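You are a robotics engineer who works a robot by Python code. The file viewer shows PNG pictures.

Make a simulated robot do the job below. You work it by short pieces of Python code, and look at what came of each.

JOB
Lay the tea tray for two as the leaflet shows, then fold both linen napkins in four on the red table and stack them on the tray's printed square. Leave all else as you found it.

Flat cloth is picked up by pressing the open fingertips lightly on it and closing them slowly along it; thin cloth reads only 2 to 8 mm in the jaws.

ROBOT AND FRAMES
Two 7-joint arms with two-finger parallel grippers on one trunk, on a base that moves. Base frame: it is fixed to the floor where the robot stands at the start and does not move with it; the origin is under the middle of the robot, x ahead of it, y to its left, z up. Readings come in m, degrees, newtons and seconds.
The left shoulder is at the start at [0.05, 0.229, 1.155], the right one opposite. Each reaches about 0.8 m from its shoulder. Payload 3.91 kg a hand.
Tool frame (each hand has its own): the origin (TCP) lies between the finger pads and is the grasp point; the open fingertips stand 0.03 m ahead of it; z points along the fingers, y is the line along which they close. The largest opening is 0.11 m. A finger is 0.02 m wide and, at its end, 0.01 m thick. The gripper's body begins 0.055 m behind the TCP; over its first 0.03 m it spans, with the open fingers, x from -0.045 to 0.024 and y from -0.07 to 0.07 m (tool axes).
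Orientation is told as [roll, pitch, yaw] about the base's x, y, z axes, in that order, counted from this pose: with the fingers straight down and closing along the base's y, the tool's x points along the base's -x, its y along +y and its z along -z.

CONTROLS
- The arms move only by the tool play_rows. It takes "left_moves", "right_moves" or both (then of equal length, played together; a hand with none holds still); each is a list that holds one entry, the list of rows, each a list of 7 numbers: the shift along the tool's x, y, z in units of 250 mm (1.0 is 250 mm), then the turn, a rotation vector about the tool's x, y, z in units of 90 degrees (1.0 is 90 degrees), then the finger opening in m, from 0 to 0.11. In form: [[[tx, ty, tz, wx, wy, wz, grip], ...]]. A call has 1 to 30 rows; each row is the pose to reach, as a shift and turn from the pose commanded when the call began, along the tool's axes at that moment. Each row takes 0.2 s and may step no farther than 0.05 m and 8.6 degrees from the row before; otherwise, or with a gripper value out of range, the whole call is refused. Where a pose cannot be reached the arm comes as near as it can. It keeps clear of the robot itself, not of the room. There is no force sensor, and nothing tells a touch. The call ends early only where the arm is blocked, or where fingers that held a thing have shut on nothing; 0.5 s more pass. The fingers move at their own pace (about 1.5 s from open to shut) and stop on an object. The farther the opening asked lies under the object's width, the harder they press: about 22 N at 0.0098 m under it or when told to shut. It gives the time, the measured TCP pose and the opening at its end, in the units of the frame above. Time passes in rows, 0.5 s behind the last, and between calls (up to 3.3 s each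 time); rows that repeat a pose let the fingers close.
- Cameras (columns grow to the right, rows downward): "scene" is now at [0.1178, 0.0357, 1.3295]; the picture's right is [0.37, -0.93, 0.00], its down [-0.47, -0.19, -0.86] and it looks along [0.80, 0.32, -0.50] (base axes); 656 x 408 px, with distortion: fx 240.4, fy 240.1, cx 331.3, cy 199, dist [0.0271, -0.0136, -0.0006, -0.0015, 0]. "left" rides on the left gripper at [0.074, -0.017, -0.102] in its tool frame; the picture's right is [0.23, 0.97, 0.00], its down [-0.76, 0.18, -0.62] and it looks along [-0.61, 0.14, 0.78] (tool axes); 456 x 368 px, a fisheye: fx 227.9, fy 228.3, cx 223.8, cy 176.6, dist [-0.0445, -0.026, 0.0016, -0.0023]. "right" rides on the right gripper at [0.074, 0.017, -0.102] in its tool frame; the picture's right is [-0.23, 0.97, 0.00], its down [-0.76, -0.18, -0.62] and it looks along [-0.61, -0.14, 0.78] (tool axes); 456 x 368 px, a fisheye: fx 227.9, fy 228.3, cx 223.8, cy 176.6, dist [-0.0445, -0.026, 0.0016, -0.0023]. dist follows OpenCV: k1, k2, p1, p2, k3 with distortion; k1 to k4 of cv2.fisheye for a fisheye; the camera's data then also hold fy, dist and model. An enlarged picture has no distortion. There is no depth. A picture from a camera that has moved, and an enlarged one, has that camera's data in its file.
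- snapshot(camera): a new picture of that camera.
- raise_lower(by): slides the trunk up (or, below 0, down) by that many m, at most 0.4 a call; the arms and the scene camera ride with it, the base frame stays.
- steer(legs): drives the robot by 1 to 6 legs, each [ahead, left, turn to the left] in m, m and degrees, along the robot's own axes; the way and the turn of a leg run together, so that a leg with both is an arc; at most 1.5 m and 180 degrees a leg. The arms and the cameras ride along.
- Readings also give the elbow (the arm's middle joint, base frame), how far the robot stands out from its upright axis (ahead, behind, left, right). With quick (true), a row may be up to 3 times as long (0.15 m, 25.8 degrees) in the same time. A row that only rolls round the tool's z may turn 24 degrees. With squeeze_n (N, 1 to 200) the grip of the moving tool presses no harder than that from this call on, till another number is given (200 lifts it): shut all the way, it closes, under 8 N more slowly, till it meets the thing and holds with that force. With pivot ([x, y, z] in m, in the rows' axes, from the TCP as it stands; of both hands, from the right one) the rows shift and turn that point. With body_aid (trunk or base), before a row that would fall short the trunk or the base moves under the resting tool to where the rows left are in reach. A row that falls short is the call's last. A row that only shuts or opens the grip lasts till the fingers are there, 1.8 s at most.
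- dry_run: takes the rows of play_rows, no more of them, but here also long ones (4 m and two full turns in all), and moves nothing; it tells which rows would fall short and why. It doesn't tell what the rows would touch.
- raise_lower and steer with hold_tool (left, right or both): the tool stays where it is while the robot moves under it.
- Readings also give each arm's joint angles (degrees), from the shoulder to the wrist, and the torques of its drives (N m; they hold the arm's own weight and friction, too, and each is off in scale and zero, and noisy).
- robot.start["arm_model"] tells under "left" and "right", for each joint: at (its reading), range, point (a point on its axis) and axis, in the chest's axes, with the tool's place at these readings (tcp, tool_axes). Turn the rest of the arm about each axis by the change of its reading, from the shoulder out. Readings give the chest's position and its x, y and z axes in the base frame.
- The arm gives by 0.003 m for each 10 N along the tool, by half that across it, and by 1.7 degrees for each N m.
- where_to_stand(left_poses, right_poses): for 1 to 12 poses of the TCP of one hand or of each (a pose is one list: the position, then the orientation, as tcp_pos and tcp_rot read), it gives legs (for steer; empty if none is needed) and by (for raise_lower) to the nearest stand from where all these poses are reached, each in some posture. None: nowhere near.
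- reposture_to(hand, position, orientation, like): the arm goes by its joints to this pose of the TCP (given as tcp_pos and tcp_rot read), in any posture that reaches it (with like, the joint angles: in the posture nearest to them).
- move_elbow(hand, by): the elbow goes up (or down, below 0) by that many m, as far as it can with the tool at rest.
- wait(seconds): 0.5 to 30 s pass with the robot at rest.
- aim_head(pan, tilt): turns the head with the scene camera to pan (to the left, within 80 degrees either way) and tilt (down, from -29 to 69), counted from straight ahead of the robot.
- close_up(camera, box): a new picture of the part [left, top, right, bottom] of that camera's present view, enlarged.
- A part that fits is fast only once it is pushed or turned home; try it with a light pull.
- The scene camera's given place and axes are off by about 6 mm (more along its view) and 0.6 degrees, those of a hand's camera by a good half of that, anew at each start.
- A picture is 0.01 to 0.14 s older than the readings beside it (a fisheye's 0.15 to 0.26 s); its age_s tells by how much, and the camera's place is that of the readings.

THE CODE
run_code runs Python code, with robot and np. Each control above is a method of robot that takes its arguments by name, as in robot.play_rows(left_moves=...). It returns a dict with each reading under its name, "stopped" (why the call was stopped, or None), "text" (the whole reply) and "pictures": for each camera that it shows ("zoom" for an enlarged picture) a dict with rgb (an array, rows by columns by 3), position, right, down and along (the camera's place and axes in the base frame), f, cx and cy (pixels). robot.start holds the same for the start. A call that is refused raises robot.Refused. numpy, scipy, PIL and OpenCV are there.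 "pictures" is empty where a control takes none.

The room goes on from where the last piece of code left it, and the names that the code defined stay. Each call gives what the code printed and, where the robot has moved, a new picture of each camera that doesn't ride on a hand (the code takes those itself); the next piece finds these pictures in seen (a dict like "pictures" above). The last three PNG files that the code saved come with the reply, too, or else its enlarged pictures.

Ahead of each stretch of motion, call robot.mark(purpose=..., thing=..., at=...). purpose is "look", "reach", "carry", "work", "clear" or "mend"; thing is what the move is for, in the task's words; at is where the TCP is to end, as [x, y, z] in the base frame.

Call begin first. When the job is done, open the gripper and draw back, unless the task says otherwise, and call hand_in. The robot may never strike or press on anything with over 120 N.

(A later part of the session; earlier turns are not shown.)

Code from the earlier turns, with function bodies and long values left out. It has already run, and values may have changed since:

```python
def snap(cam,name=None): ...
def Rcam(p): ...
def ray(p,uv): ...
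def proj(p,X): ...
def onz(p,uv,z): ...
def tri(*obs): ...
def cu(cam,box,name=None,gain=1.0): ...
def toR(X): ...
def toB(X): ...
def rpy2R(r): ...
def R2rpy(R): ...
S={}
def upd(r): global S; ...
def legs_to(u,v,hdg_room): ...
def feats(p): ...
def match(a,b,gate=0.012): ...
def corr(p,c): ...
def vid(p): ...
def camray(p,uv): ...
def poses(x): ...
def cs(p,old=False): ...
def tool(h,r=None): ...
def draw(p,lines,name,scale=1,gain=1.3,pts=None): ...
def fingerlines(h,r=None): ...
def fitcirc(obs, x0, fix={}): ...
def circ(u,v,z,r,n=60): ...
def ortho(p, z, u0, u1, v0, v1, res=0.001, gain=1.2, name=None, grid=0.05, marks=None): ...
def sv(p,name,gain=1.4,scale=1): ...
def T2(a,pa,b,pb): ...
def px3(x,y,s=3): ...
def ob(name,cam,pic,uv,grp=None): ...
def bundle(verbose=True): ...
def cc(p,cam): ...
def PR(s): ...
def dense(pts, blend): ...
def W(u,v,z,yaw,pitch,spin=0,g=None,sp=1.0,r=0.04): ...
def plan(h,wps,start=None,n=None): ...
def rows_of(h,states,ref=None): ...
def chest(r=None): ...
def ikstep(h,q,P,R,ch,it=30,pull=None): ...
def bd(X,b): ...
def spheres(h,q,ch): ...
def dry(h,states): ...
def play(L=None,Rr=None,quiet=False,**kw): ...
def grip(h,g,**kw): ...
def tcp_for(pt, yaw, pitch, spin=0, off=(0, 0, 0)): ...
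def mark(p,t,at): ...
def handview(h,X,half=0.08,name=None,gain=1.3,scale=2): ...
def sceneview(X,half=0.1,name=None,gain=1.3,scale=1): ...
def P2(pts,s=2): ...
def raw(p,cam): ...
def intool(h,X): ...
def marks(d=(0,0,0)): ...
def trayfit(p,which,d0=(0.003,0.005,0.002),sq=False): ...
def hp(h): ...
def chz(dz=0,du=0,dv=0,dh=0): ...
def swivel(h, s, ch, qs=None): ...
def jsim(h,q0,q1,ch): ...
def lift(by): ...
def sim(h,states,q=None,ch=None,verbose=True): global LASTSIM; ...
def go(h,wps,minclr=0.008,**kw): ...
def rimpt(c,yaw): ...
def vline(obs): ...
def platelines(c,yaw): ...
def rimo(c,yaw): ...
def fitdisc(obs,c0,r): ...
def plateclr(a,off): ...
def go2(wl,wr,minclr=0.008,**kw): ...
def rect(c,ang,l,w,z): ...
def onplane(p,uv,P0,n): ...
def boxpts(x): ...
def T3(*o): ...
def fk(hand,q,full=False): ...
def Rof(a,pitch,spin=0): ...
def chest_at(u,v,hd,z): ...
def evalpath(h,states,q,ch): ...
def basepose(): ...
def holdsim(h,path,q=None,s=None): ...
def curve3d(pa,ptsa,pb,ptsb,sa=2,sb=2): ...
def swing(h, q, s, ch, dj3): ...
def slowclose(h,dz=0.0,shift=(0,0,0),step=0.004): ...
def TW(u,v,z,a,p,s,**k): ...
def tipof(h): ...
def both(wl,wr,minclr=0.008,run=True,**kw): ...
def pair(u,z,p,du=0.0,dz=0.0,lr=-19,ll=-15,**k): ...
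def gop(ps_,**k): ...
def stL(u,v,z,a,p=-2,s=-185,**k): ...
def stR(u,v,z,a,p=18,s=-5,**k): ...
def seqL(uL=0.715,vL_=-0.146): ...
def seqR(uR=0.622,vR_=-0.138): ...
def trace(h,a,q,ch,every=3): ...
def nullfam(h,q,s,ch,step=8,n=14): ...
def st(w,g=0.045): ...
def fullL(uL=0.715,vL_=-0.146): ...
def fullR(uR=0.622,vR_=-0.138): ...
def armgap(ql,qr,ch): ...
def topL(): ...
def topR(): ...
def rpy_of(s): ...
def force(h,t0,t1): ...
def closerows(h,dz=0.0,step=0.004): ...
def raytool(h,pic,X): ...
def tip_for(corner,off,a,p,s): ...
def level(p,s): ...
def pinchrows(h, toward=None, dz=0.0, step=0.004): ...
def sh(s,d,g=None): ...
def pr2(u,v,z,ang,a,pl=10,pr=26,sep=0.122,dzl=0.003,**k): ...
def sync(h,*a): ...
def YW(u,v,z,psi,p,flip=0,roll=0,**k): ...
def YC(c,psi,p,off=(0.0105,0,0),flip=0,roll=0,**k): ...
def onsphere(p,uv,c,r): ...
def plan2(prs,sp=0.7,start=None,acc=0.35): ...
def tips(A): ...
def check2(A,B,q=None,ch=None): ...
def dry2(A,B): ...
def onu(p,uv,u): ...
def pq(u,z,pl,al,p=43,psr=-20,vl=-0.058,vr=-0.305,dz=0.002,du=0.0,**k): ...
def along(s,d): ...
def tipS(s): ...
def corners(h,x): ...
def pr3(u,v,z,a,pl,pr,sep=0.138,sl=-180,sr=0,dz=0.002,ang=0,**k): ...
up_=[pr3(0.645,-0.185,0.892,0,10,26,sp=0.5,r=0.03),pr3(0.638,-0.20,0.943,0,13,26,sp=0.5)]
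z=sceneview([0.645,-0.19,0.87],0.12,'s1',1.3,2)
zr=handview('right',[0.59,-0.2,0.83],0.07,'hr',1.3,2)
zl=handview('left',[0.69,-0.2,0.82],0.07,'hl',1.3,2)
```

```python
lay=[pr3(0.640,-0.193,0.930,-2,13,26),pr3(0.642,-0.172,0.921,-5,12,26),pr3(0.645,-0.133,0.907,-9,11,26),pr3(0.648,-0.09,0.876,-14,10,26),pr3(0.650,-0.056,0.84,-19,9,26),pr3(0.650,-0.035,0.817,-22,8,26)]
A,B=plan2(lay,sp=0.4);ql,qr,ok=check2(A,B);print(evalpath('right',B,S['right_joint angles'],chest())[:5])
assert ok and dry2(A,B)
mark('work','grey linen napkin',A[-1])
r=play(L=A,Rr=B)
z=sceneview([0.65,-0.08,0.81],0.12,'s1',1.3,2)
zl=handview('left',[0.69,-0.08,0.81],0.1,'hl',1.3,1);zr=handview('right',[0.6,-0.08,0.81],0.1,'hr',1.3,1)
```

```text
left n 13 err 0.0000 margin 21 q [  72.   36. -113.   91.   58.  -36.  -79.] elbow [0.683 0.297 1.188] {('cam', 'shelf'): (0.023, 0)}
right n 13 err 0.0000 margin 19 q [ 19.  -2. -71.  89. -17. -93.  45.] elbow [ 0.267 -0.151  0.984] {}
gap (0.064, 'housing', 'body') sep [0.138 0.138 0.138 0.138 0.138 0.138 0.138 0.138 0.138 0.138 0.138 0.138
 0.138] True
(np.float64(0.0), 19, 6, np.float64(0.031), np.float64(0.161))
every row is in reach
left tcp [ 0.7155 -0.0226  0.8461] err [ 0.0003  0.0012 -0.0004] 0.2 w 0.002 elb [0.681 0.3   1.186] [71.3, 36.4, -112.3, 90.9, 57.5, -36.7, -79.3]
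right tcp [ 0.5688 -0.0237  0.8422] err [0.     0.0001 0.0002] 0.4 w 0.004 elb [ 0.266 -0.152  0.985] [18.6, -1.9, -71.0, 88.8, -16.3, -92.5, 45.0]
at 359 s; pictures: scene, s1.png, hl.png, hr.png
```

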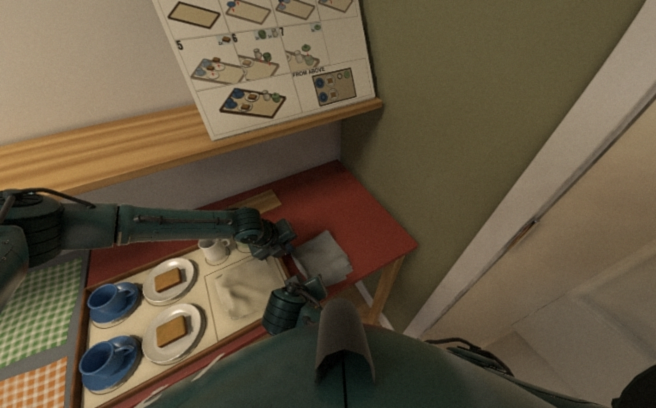

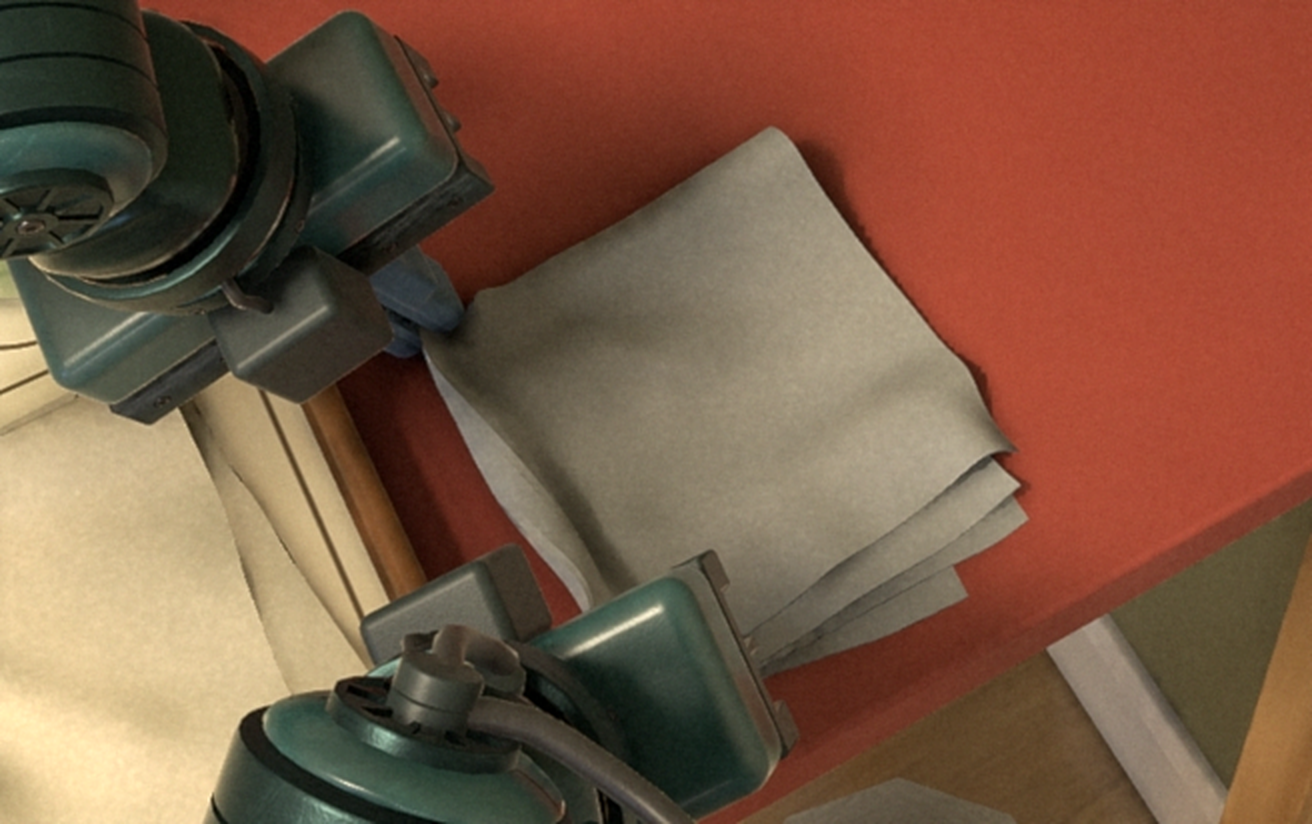

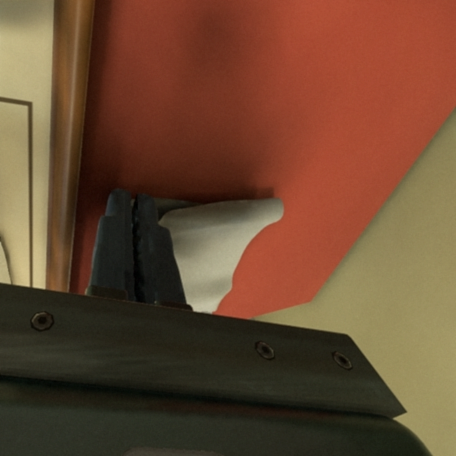

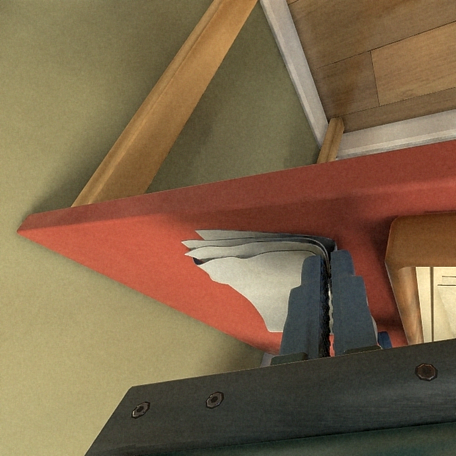

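```python
z=sceneview([0.66,-0.0,0.81],0.16)
o=ortho(z,0.805,0.54,0.80,-0.21,0.22,0.00035,1.2,'o1',grid=0.02,marks=[tipof('left'),tipof('right')])
zr=handview('right',[0.6,-0.12,0.805],0.06,'hr',1.3,2);zl=handview('left',[0.71,-0.11,0.805],0.06,'hl',1.3,2)
```

```text
at 359 s; pictures: o1.png, hr.png, hl.png
```

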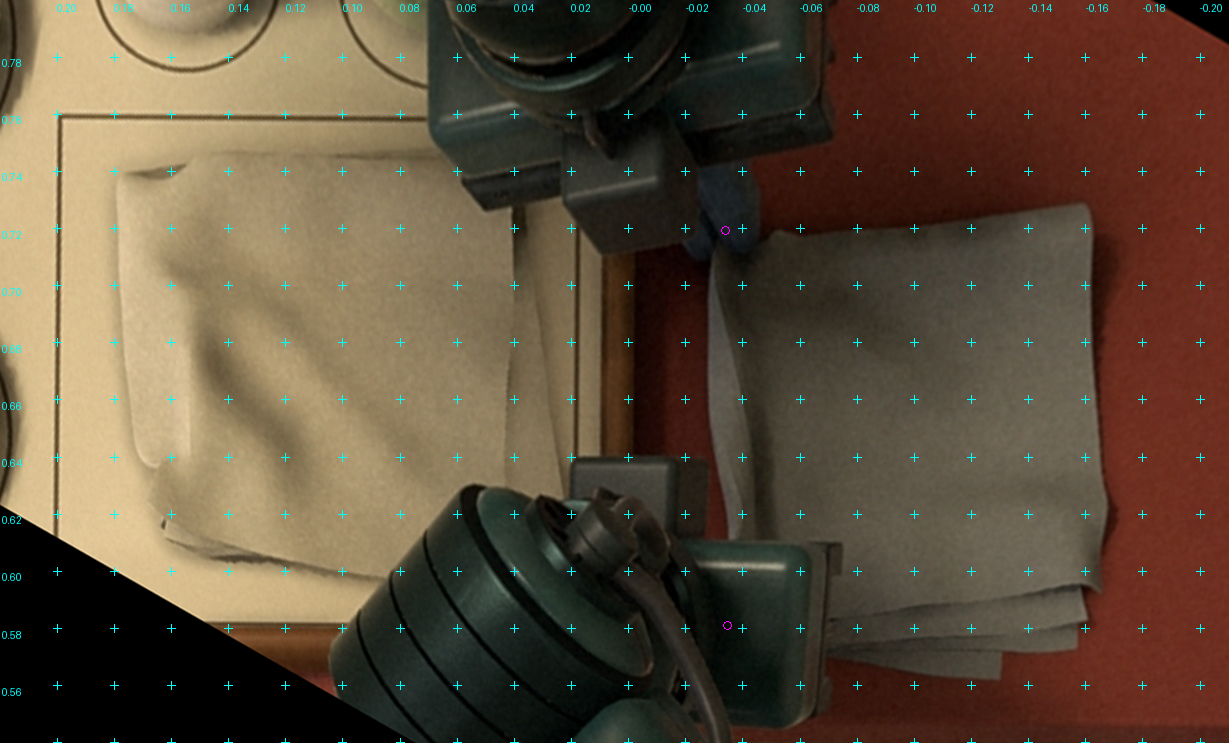

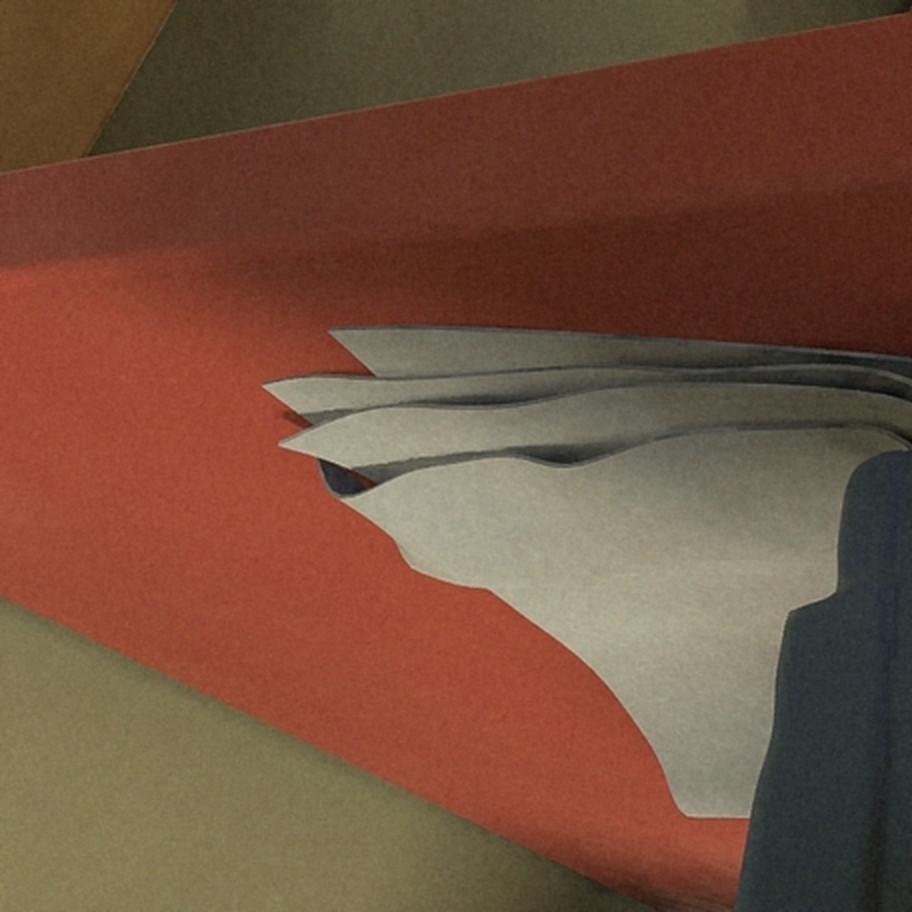

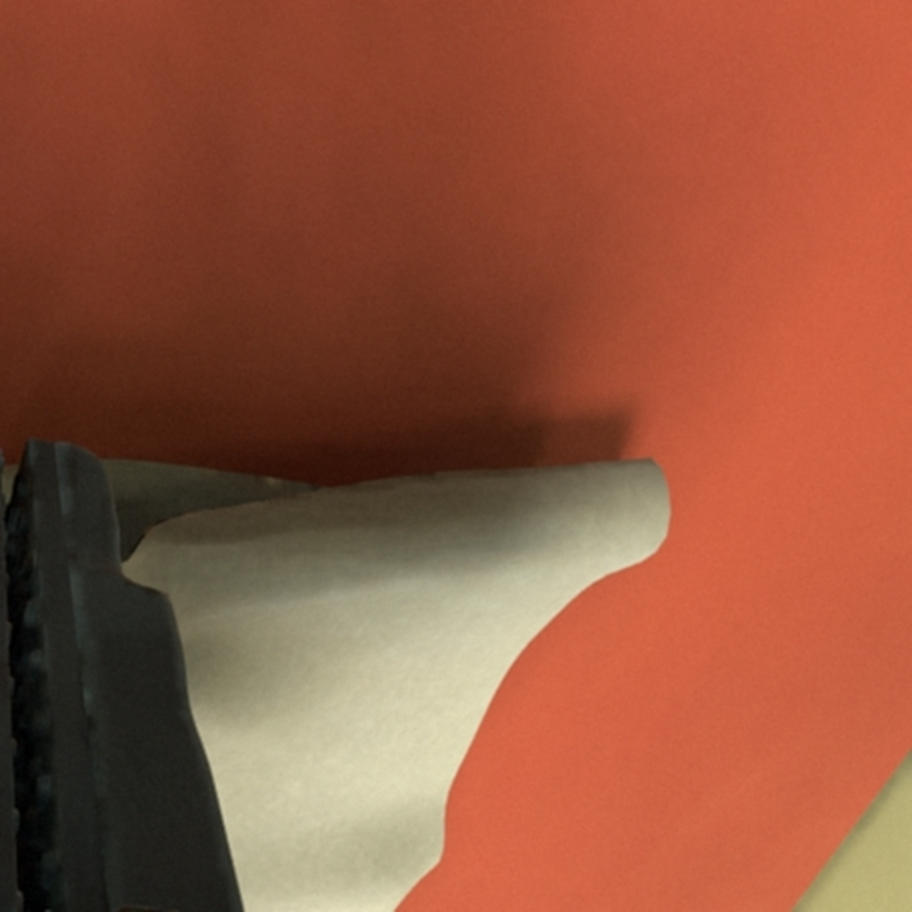

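```python
bp=basepose();print(bp)
liftp=[pr3(0.662,-0.048,0.86,-18,10,26),pr3(0.675,-0.065,0.902,-12,13,26)]
A,B=plan2(liftp,sp=0.5);ql,qr,ok=check2(A,B)
ch2=chest_at(bp[0],bp[1]+0.16,bp[2],bp[3]);s2=(sh(A[-1],[0,0.16,0]),sh(B[-1],[0,0.16,0]))
for k in (0.04,0.08,0.12,0.16):
    chk=chest_at(bp[0],bp[1]+k,bp[2],bp[3]);check2(np.array([sh(A[-1],[0,k,0])]),np.array([sh(B[-1],[0,k,0])]),q=(ql,qr),ch=chk)
dn=[pr3(0.677,0.13,0.866,-20,11,26),pr3(0.677,0.16,0.828,-27,10,26)]
A2,B2=plan2(dn,sp=0.4,start=s2);check2(A2,B2,q=(ql,qr),ch=ch2);print(evalpath('right',B2,qr,ch2)[:5])
print(legs_to(bp[0],bp[1]+0.16,bp[2]),S['stands out'],S['robot x, y, heading'],toR([*S['robot x, y, heading'][:2],0]))
```

```text
[  0.2295   0.0974 -29.3982   1.2761]
left n 6 err 0.0000 margin 35 q [  83.   29. -111.   91.   67.  -56.  -80.] elbow [0.693 0.255 1.237] {('cam', 'shelf'): (0.027, 5)}
right n 6 err 0.0000 margin 17 q [ 24.   2. -60. 103.  -2. -98.  33.] elbow [ 0.282 -0.186  0.997] {}
gap (0.061, 'housing', 'body') sep [0.138 0.138 0.138 0.138 0.138 0.138] True
left n 1 err 0.0000 margin 36 q [  83.   29. -111.   91.   67.  -56.  -80.] elbow [0.693 0.295 1.237] {('cam', 'shelf'): (0.027, 0)}
right n 1 err 0.0000 margin 17 q [ 24.   2. -60. 103.  -2. -98.  33.] elbow [ 0.282 -0.146  0.997] {}
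gap (0.061, 'housing', 'body') sep [0.138] True
left n 1 err 0.0000 margin 36 q [  83.   29. -111.   91.   67.  -56.  -80.] elbow [0.693 0.335 1.237] {('cam', 'shelf'): (0.027, 0)}
right n 1 err 0.0000 margin 17 q [ 24.   2. -60. 103.  -2. -98.  33.] elbow [ 0.282 -0.106  0.997] {}
gap (0.061, 'housing', 'body') sep [0.138] True
left n 1 err 0.0000 margin 36 q [  83.   29. -111.   91.   67.  -56.  -80.] elbow [0.693 0.375 1.237] {('cam', 'shelf'): (0.027, 0)}
right n 1 err 0.0000 margin 17 q [ 24.   2. -60. 103.  -2. -98.  33.] elbow [ 0.282 -0.066  0.997] {}
gap (0.061, 'housing', 'body') sep [0.138] True
left n 1 err 0.0000 margin 36 q [  83.   29. -111.   91.   67.  -56.  -80.] elbow [0.693 0.415 1.237] {('cam', 'shelf'): (0.027, 0)}
right n 1 err 0.0000 margin 17 q [ 24.   2. -60. 103.  -2. -98.  33.] elbow [ 0.282 -0.026  0.997] {}
gap (0.061, 'housing', 'body') sep [0.138] True
left n 7 err 0.0000 margin 34 q [  72.   45. -113.   93.   57.  -29.  -85.] elbow [0.677 0.504 1.195] {}
right n 7 err 0.0000 margin 10 q [ 22. -13. -73.  76. -19. -96.  48.] elbow [0.305 0.052 1.002] {}
gap (0.061, 'housing', 'body') sep [0.138 0.138 0.138 0.138 0.138 0.138 0.138] True
(np.float64(0.0), 10, 2, np.float64(0.224), np.float64(0.143))
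[[-0.07923916920106415, 0.14070858203564848, 0.0018350367363296827]] [0.53, 0.3, 0.47, 0.3] [0.1792, 0.1724, -8.2] [0.2294 0.0959 0.    ]
at 359 s; pictures: none, as the robot has not moved
```

```python
mark('carry','grey linen napkin',A2[-1])
r=play(L=A,Rr=B)
assert S['left_gripper_width']>0.001 and S['right_gripper_width']>0.001
r=upd(robot.steer(legs=legs_to(bp[0],bp[1]+0.155,bp[2])));sync('left');sync('right')
print(basepose(),tipof('left'),tipof('right'),S['left_gripper_width'],S['right_gripper_width'])
z=sceneview([0.67,0.07,0.83],0.13,'s1',1.2,2)
zl=handview('left',[0.72,0.05,0.83],0.1,'hl',1.1,2);zr=handview('right',[0.62,0.05,0.83],0.1,'hr',1.1,2)
```

```text
left tcp [ 0.7379 -0.058   0.9328] err [0.0005 0.0008 0.0002] 0.4 w 0.002 elb [0.693 0.255 1.238] [83.6, 29.3, -111.2, 91.2, 66.8, -55.7, -79.2]
right tcp [ 0.5933 -0.0591  0.9281] err [ 0.0001 -0.0004 -0.0003] 0.5 w 0.004 elb [ 0.28  -0.186  0.996] [23.6, 1.8, -59.5, 103.6, -2.1, -97.7, 32.8]
[  0.2287   0.253  -29.5027   1.2767] [0.7439 0.0907 0.904 ] [0.6056 0.0898 0.9018] 0.002 0.004
at 362 s; pictures: scene, s1.png, hl.png, hr.png
```

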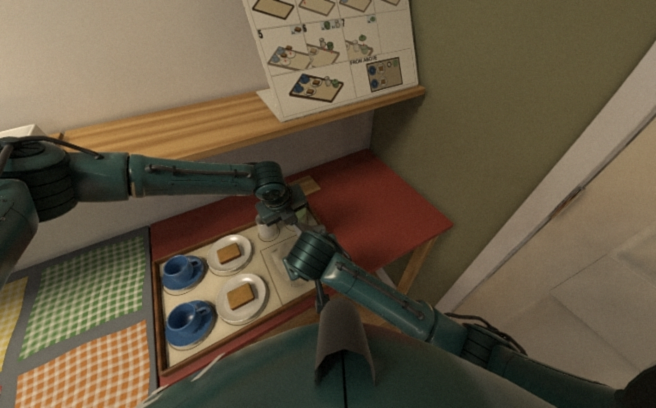

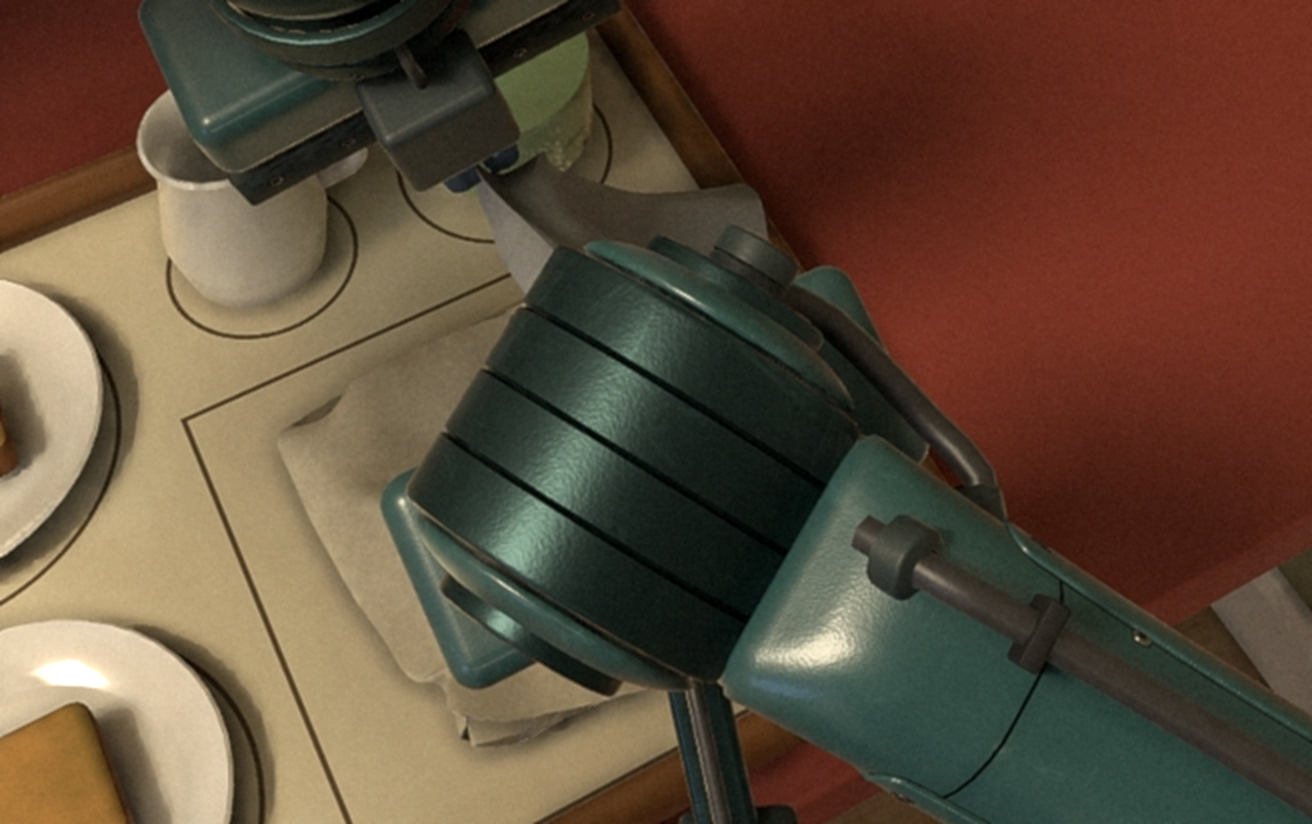

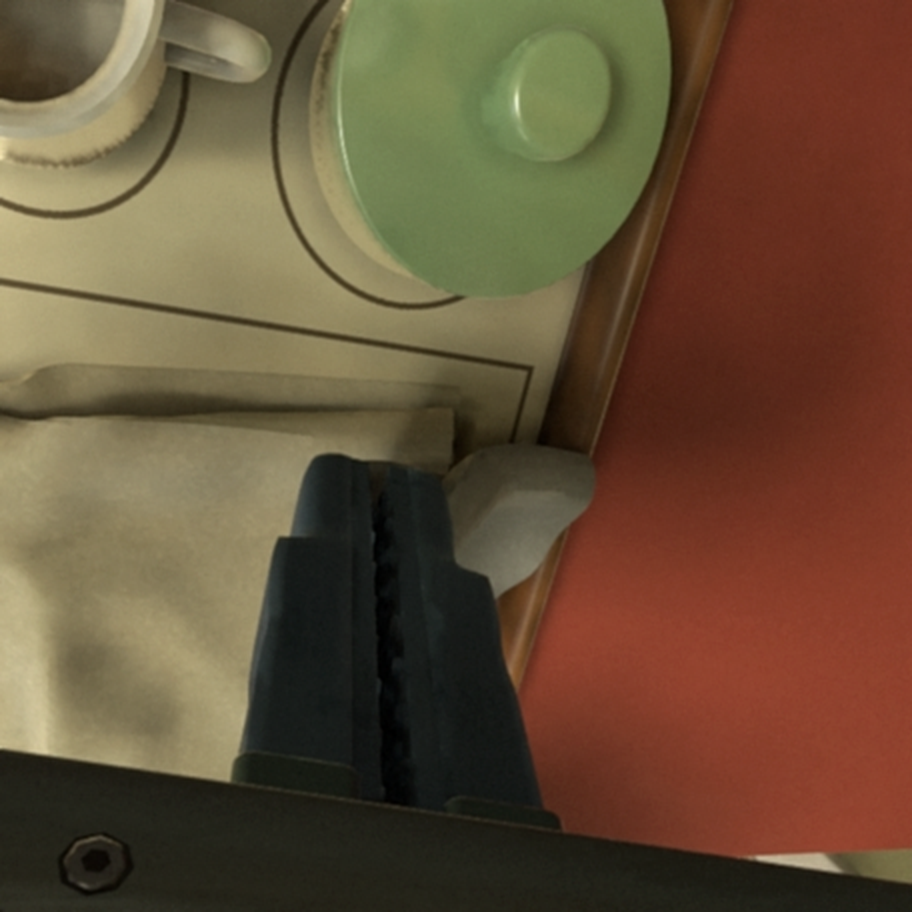

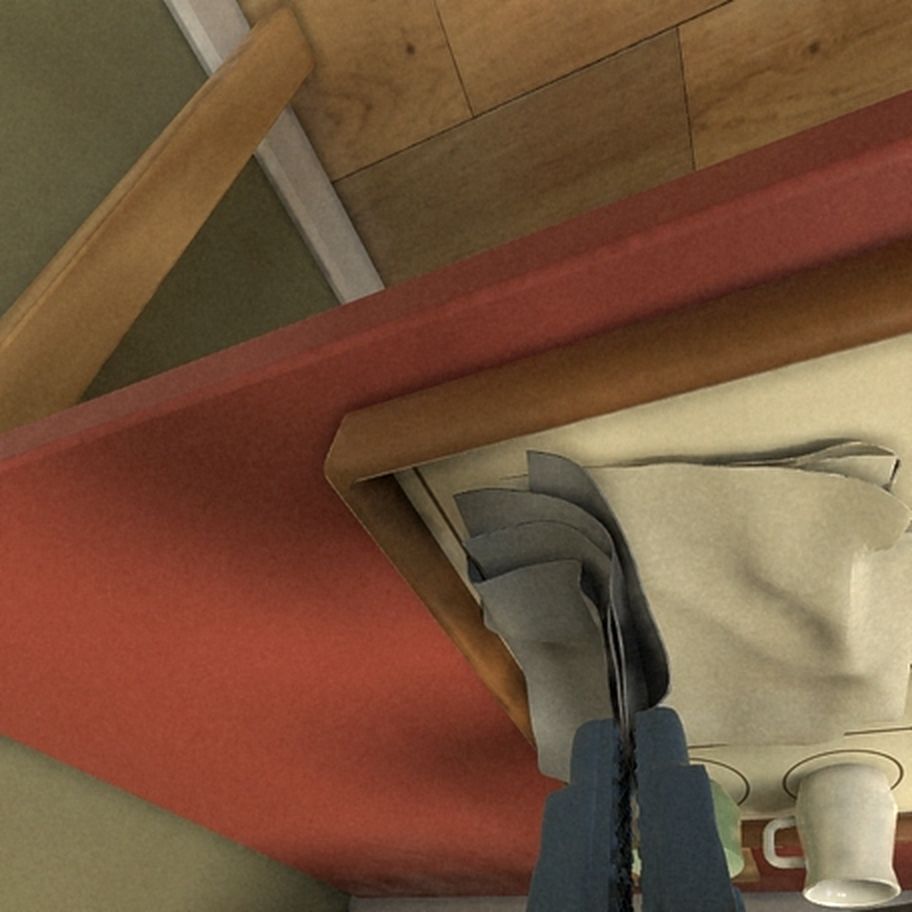

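```python
o=ortho(zl,0.806,0.66,0.80,-0.03,0.20,0.00025,1.1,'o1',grid=0.02,marks=[tipof('left'),tipof('right')])
o=ortho(zr,0.803,0.56,0.77,-0.03,0.20,0.00025,1.1,'o2',grid=0.02,marks=[tipof('left'),tipof('right')])
```

```text
at 362 s; pictures: o1.png, o2.png
```

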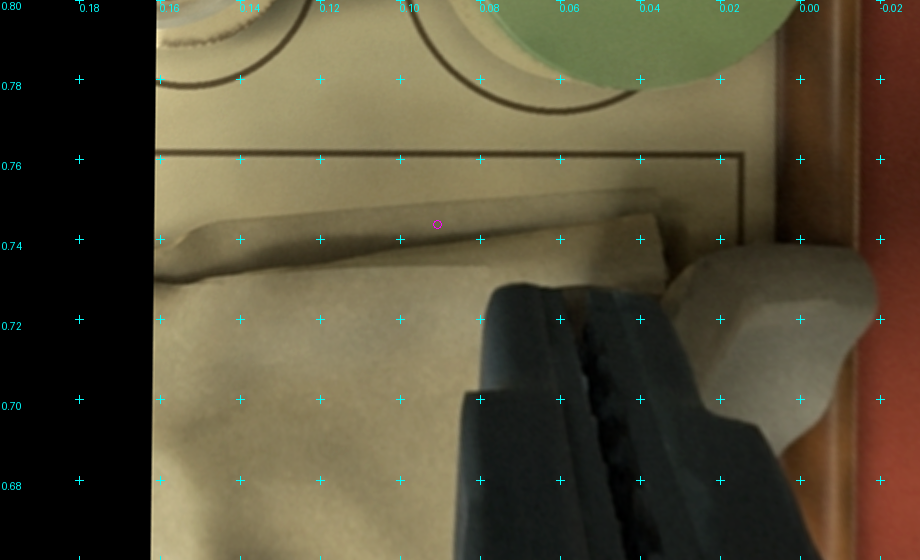

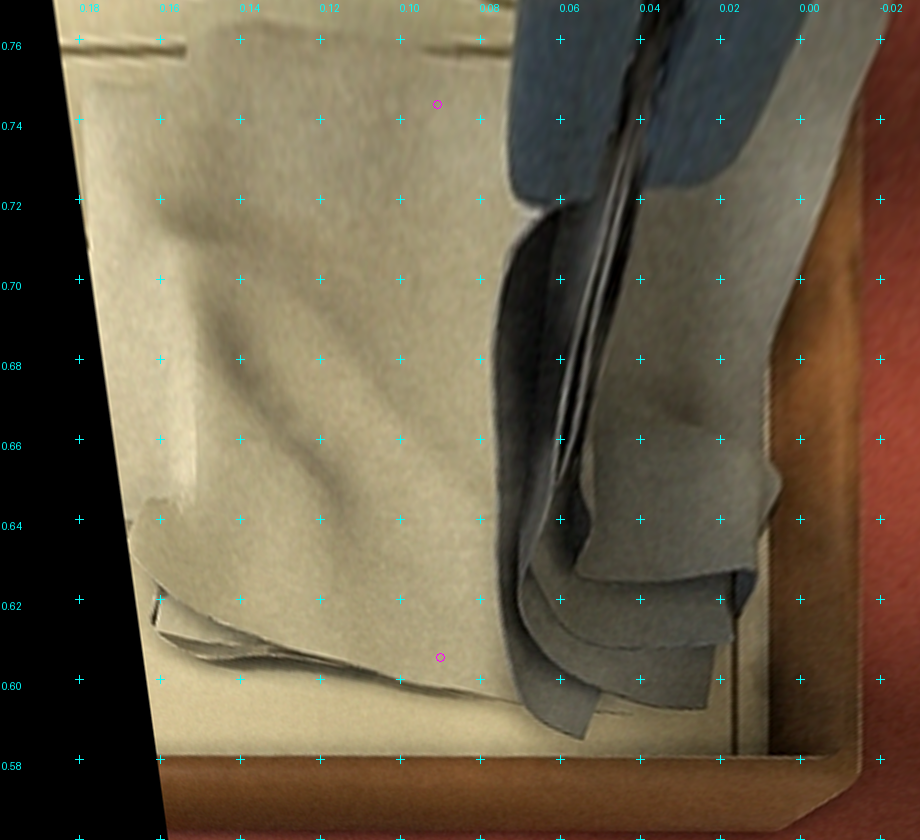

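```python
dn=[pr3(0.677,0.128,0.868,-20,11,26),pr3(0.678,0.161,0.830,-27,10,26)]
A2,B2=plan2(dn,sp=0.3);ql,qr,ok=check2(A2,B2)
assert ok and dry2(A2,B2)
r=play(L=A2,Rr=B2)
z=sceneview([0.67,0.09,0.81],0.13,'s1',1.2,2)
zl=handview('left',[0.72,0.1,0.81],0.1,'hl',1.1,2);zr=handview('right',[0.62,0.1,0.81],0.1,'hr',1.1,2)
```

```text
left n 9 err 0.0000 margin 34 q [  72.   46. -113.   94.   58.  -29.  -85.] elbow [0.676 0.503 1.199] {}
right n 9 err 0.0000 margin 9 q [ 22. -14. -73.  75. -20. -96.  48.] elbow [0.306 0.053 1.004] {}
gap (0.061, 'housing', 'body') sep [0.138 0.138 0.138 0.138 0.138 0.138 0.138 0.138 0.138] True
every row is in reach
left tcp [0.7416 0.1757 0.858 ] err [-0.0007  0.0011 -0.0003] 0.2 w 0.002 elb [0.676 0.504 1.198] [71.9, 45.8, -113.0, 94.0, 57.4, -29.0, -85.3]
right tcp [0.5971 0.1755 0.8545] err [-0.0002  0.0008  0.0005] 0.1 w 0.004 elb [0.329 0.032 1.016] [28.8, -12.2, -81.3, 75.0, -9.9, -97.7, 55.0]
at 365 s; pictures: scene, s1.png, hl.png, hr.png
```

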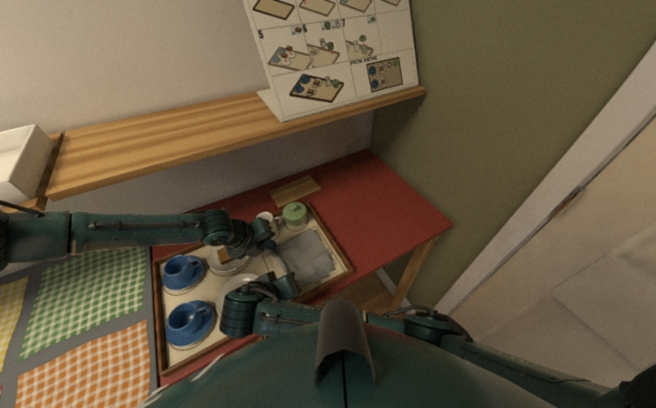

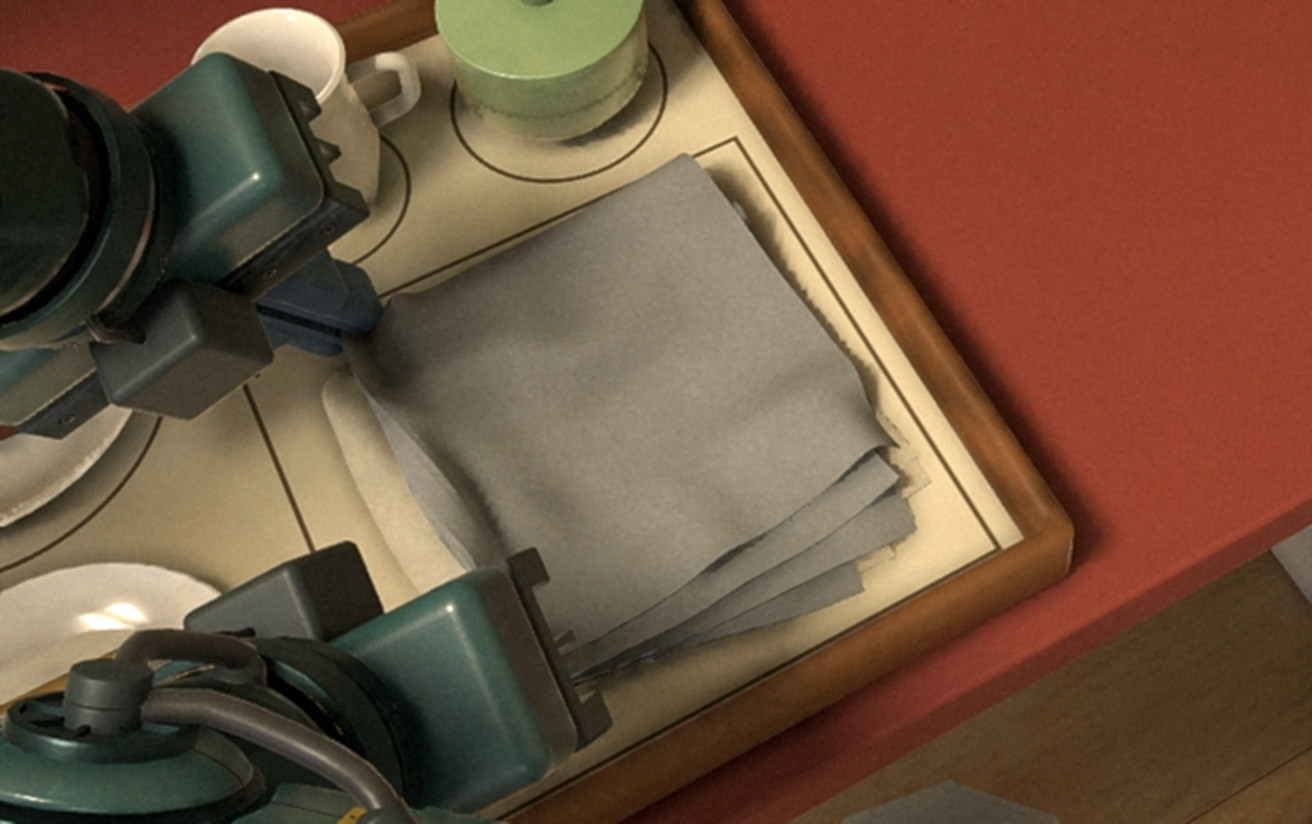

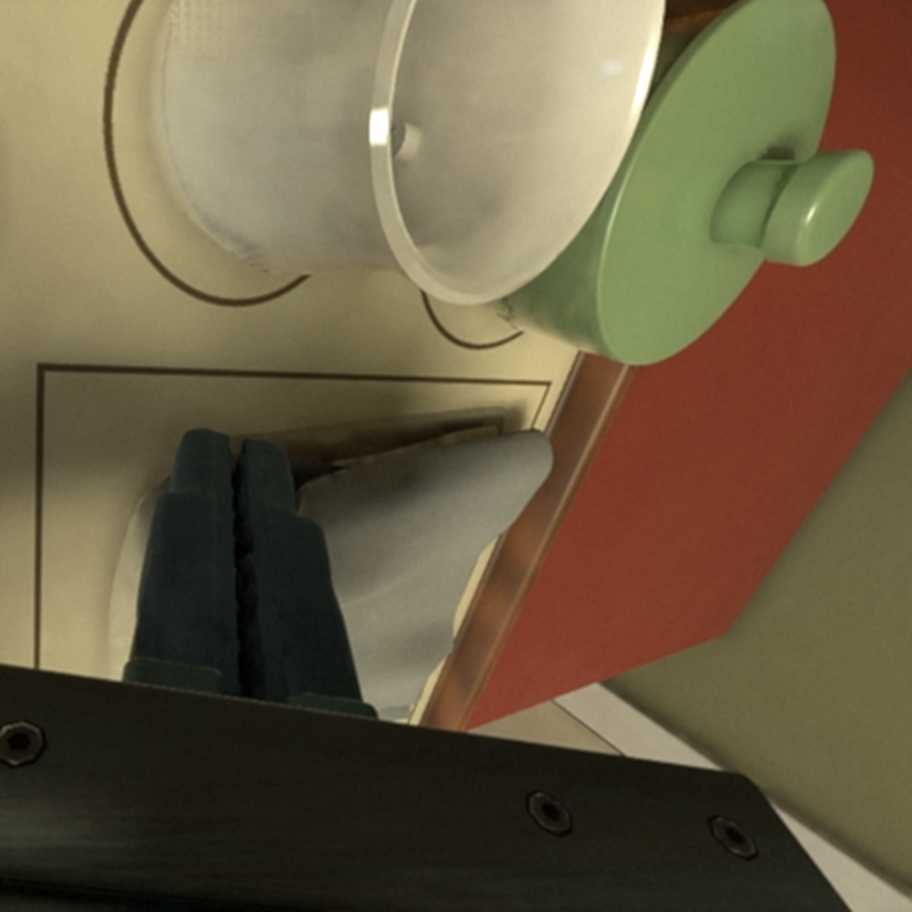

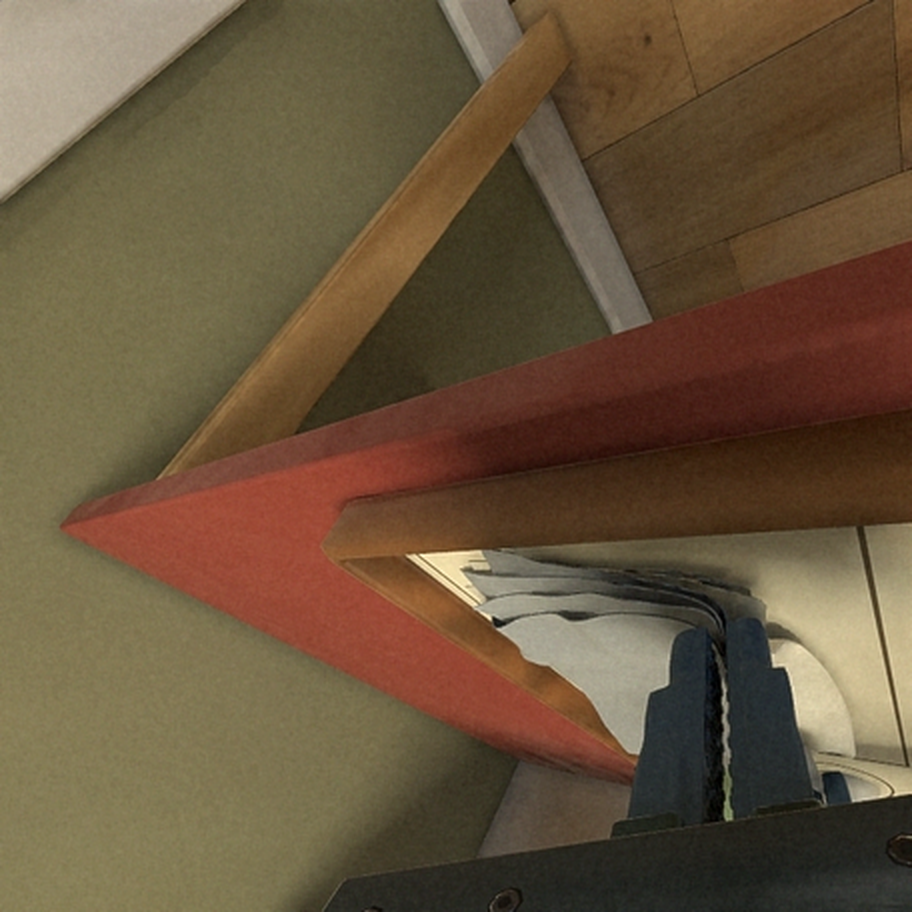

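```python
o=ortho(z,0.812,0.56,0.79,-0.02,0.22,0.00025,1.2,'o1',grid=0.02,marks=[tipof('left'),tipof('right')])
print('far corner',T3((z,(688,156),2),(zl,(545,440),2)))
for nm,a,b in (('c1',(863,590),(484,553)),('c2',(915,527),(466,573)),('c3',(899,477),(476,608))): print(nm,T3((z,a,2),(zr,b,2)))
```

```text
far corner (array([0.7472, 0.04  , 0.826 ]), 0.0024)
c1 (array([0.5888, 0.0617, 0.8054]), 0.0008)
c2 (array([0.5988, 0.038 , 0.8054]), 0.0005)
c3 (array([0.6112, 0.036 , 0.8142]), 0.0011)
at 365 s; pictures: o1.png
```

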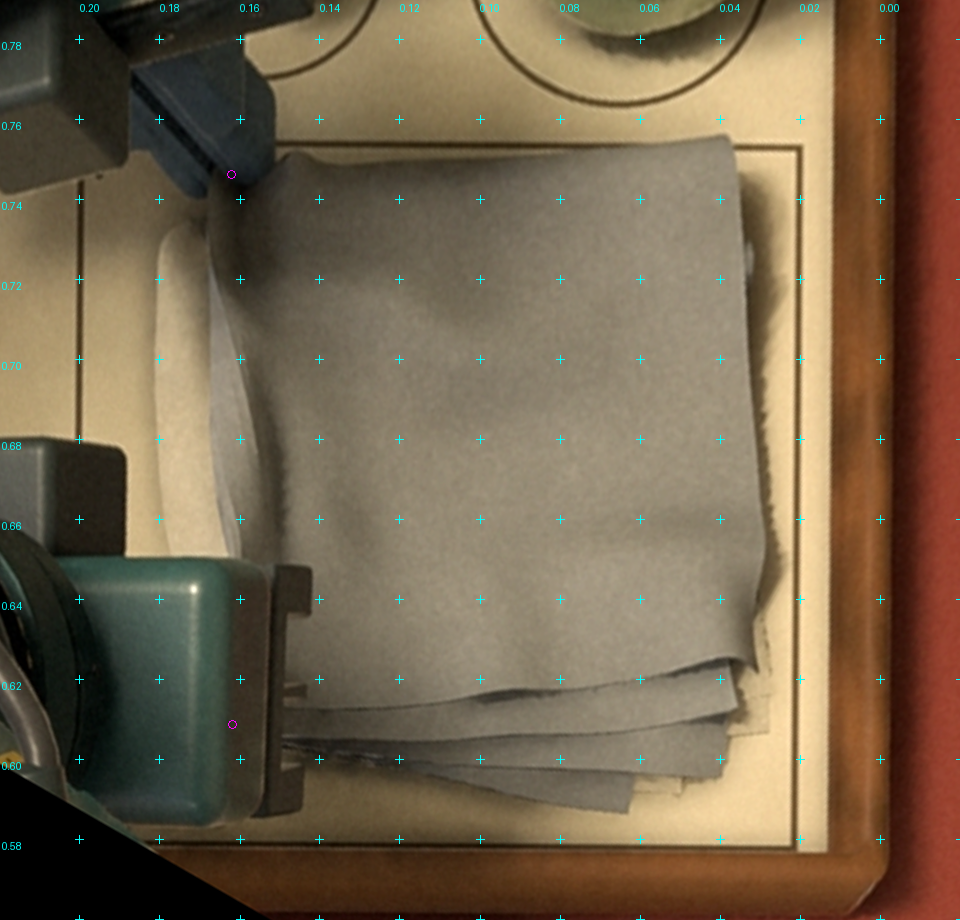

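```python
wl=stL(0.747,0.164,0.828,-27,10,-182,sp=0.15);wr=stR(0.609,0.170,0.821,-27,26,-2,sp=0.15)
mark('carry','grey linen napkin',wl['s'])
A3,B3=plan2([(wl,wr)],sp=0.15);ql,qr,ok=check2(A3,B3);assert ok and dry2(A3,B3)
r=play(L=A3,Rr=B3)
z=sceneview([0.67,0.09,0.81],0.13,'s1',1.2,2)
o=ortho(z,0.812,0.56,0.79,-0.02,0.22,0.00025,1.2,'o1',grid=0.02,marks=[tipof('left'),tipof('right')])
zr=handview('right',[0.62,0.12,0.81],0.06,'hr',1.1,2)
```

```text
left n 2 err 0.0000 margin 33 q [  72.   46. -114.   94.   57.  -28.  -87.] elbow [0.676 0.504 1.198] {}
right n 2 err 0.0001 margin 9 q [ 28. -14. -81.  72. -11. -96.  58.] elbow [0.328 0.041 1.016] {('body', 'cakes'): (0.027, 1)}
gap (0.061, 'housing', 'body') sep [0.138 0.138] True
every row is in reach
left tcp [0.7422 0.1787 0.8546] err [-0.0001  0.0011  0.0003] 0.1 w 0.002 elb [0.675 0.505 1.198] [71.8, 45.8, -113.7, 93.6, 56.8, -28.1, -86.9]
right tcp [0.5971 0.1845 0.8456] err [-0.0001  0.0009  0.0006] 0.2 w 0.004 elb [0.338 0.035 1.022] [30.4, -13.6, -84.3, 71.9, -6.8, -96.6, 60.2]
at 366 s; pictures: scene, s1.png, o1.png, hr.png
```

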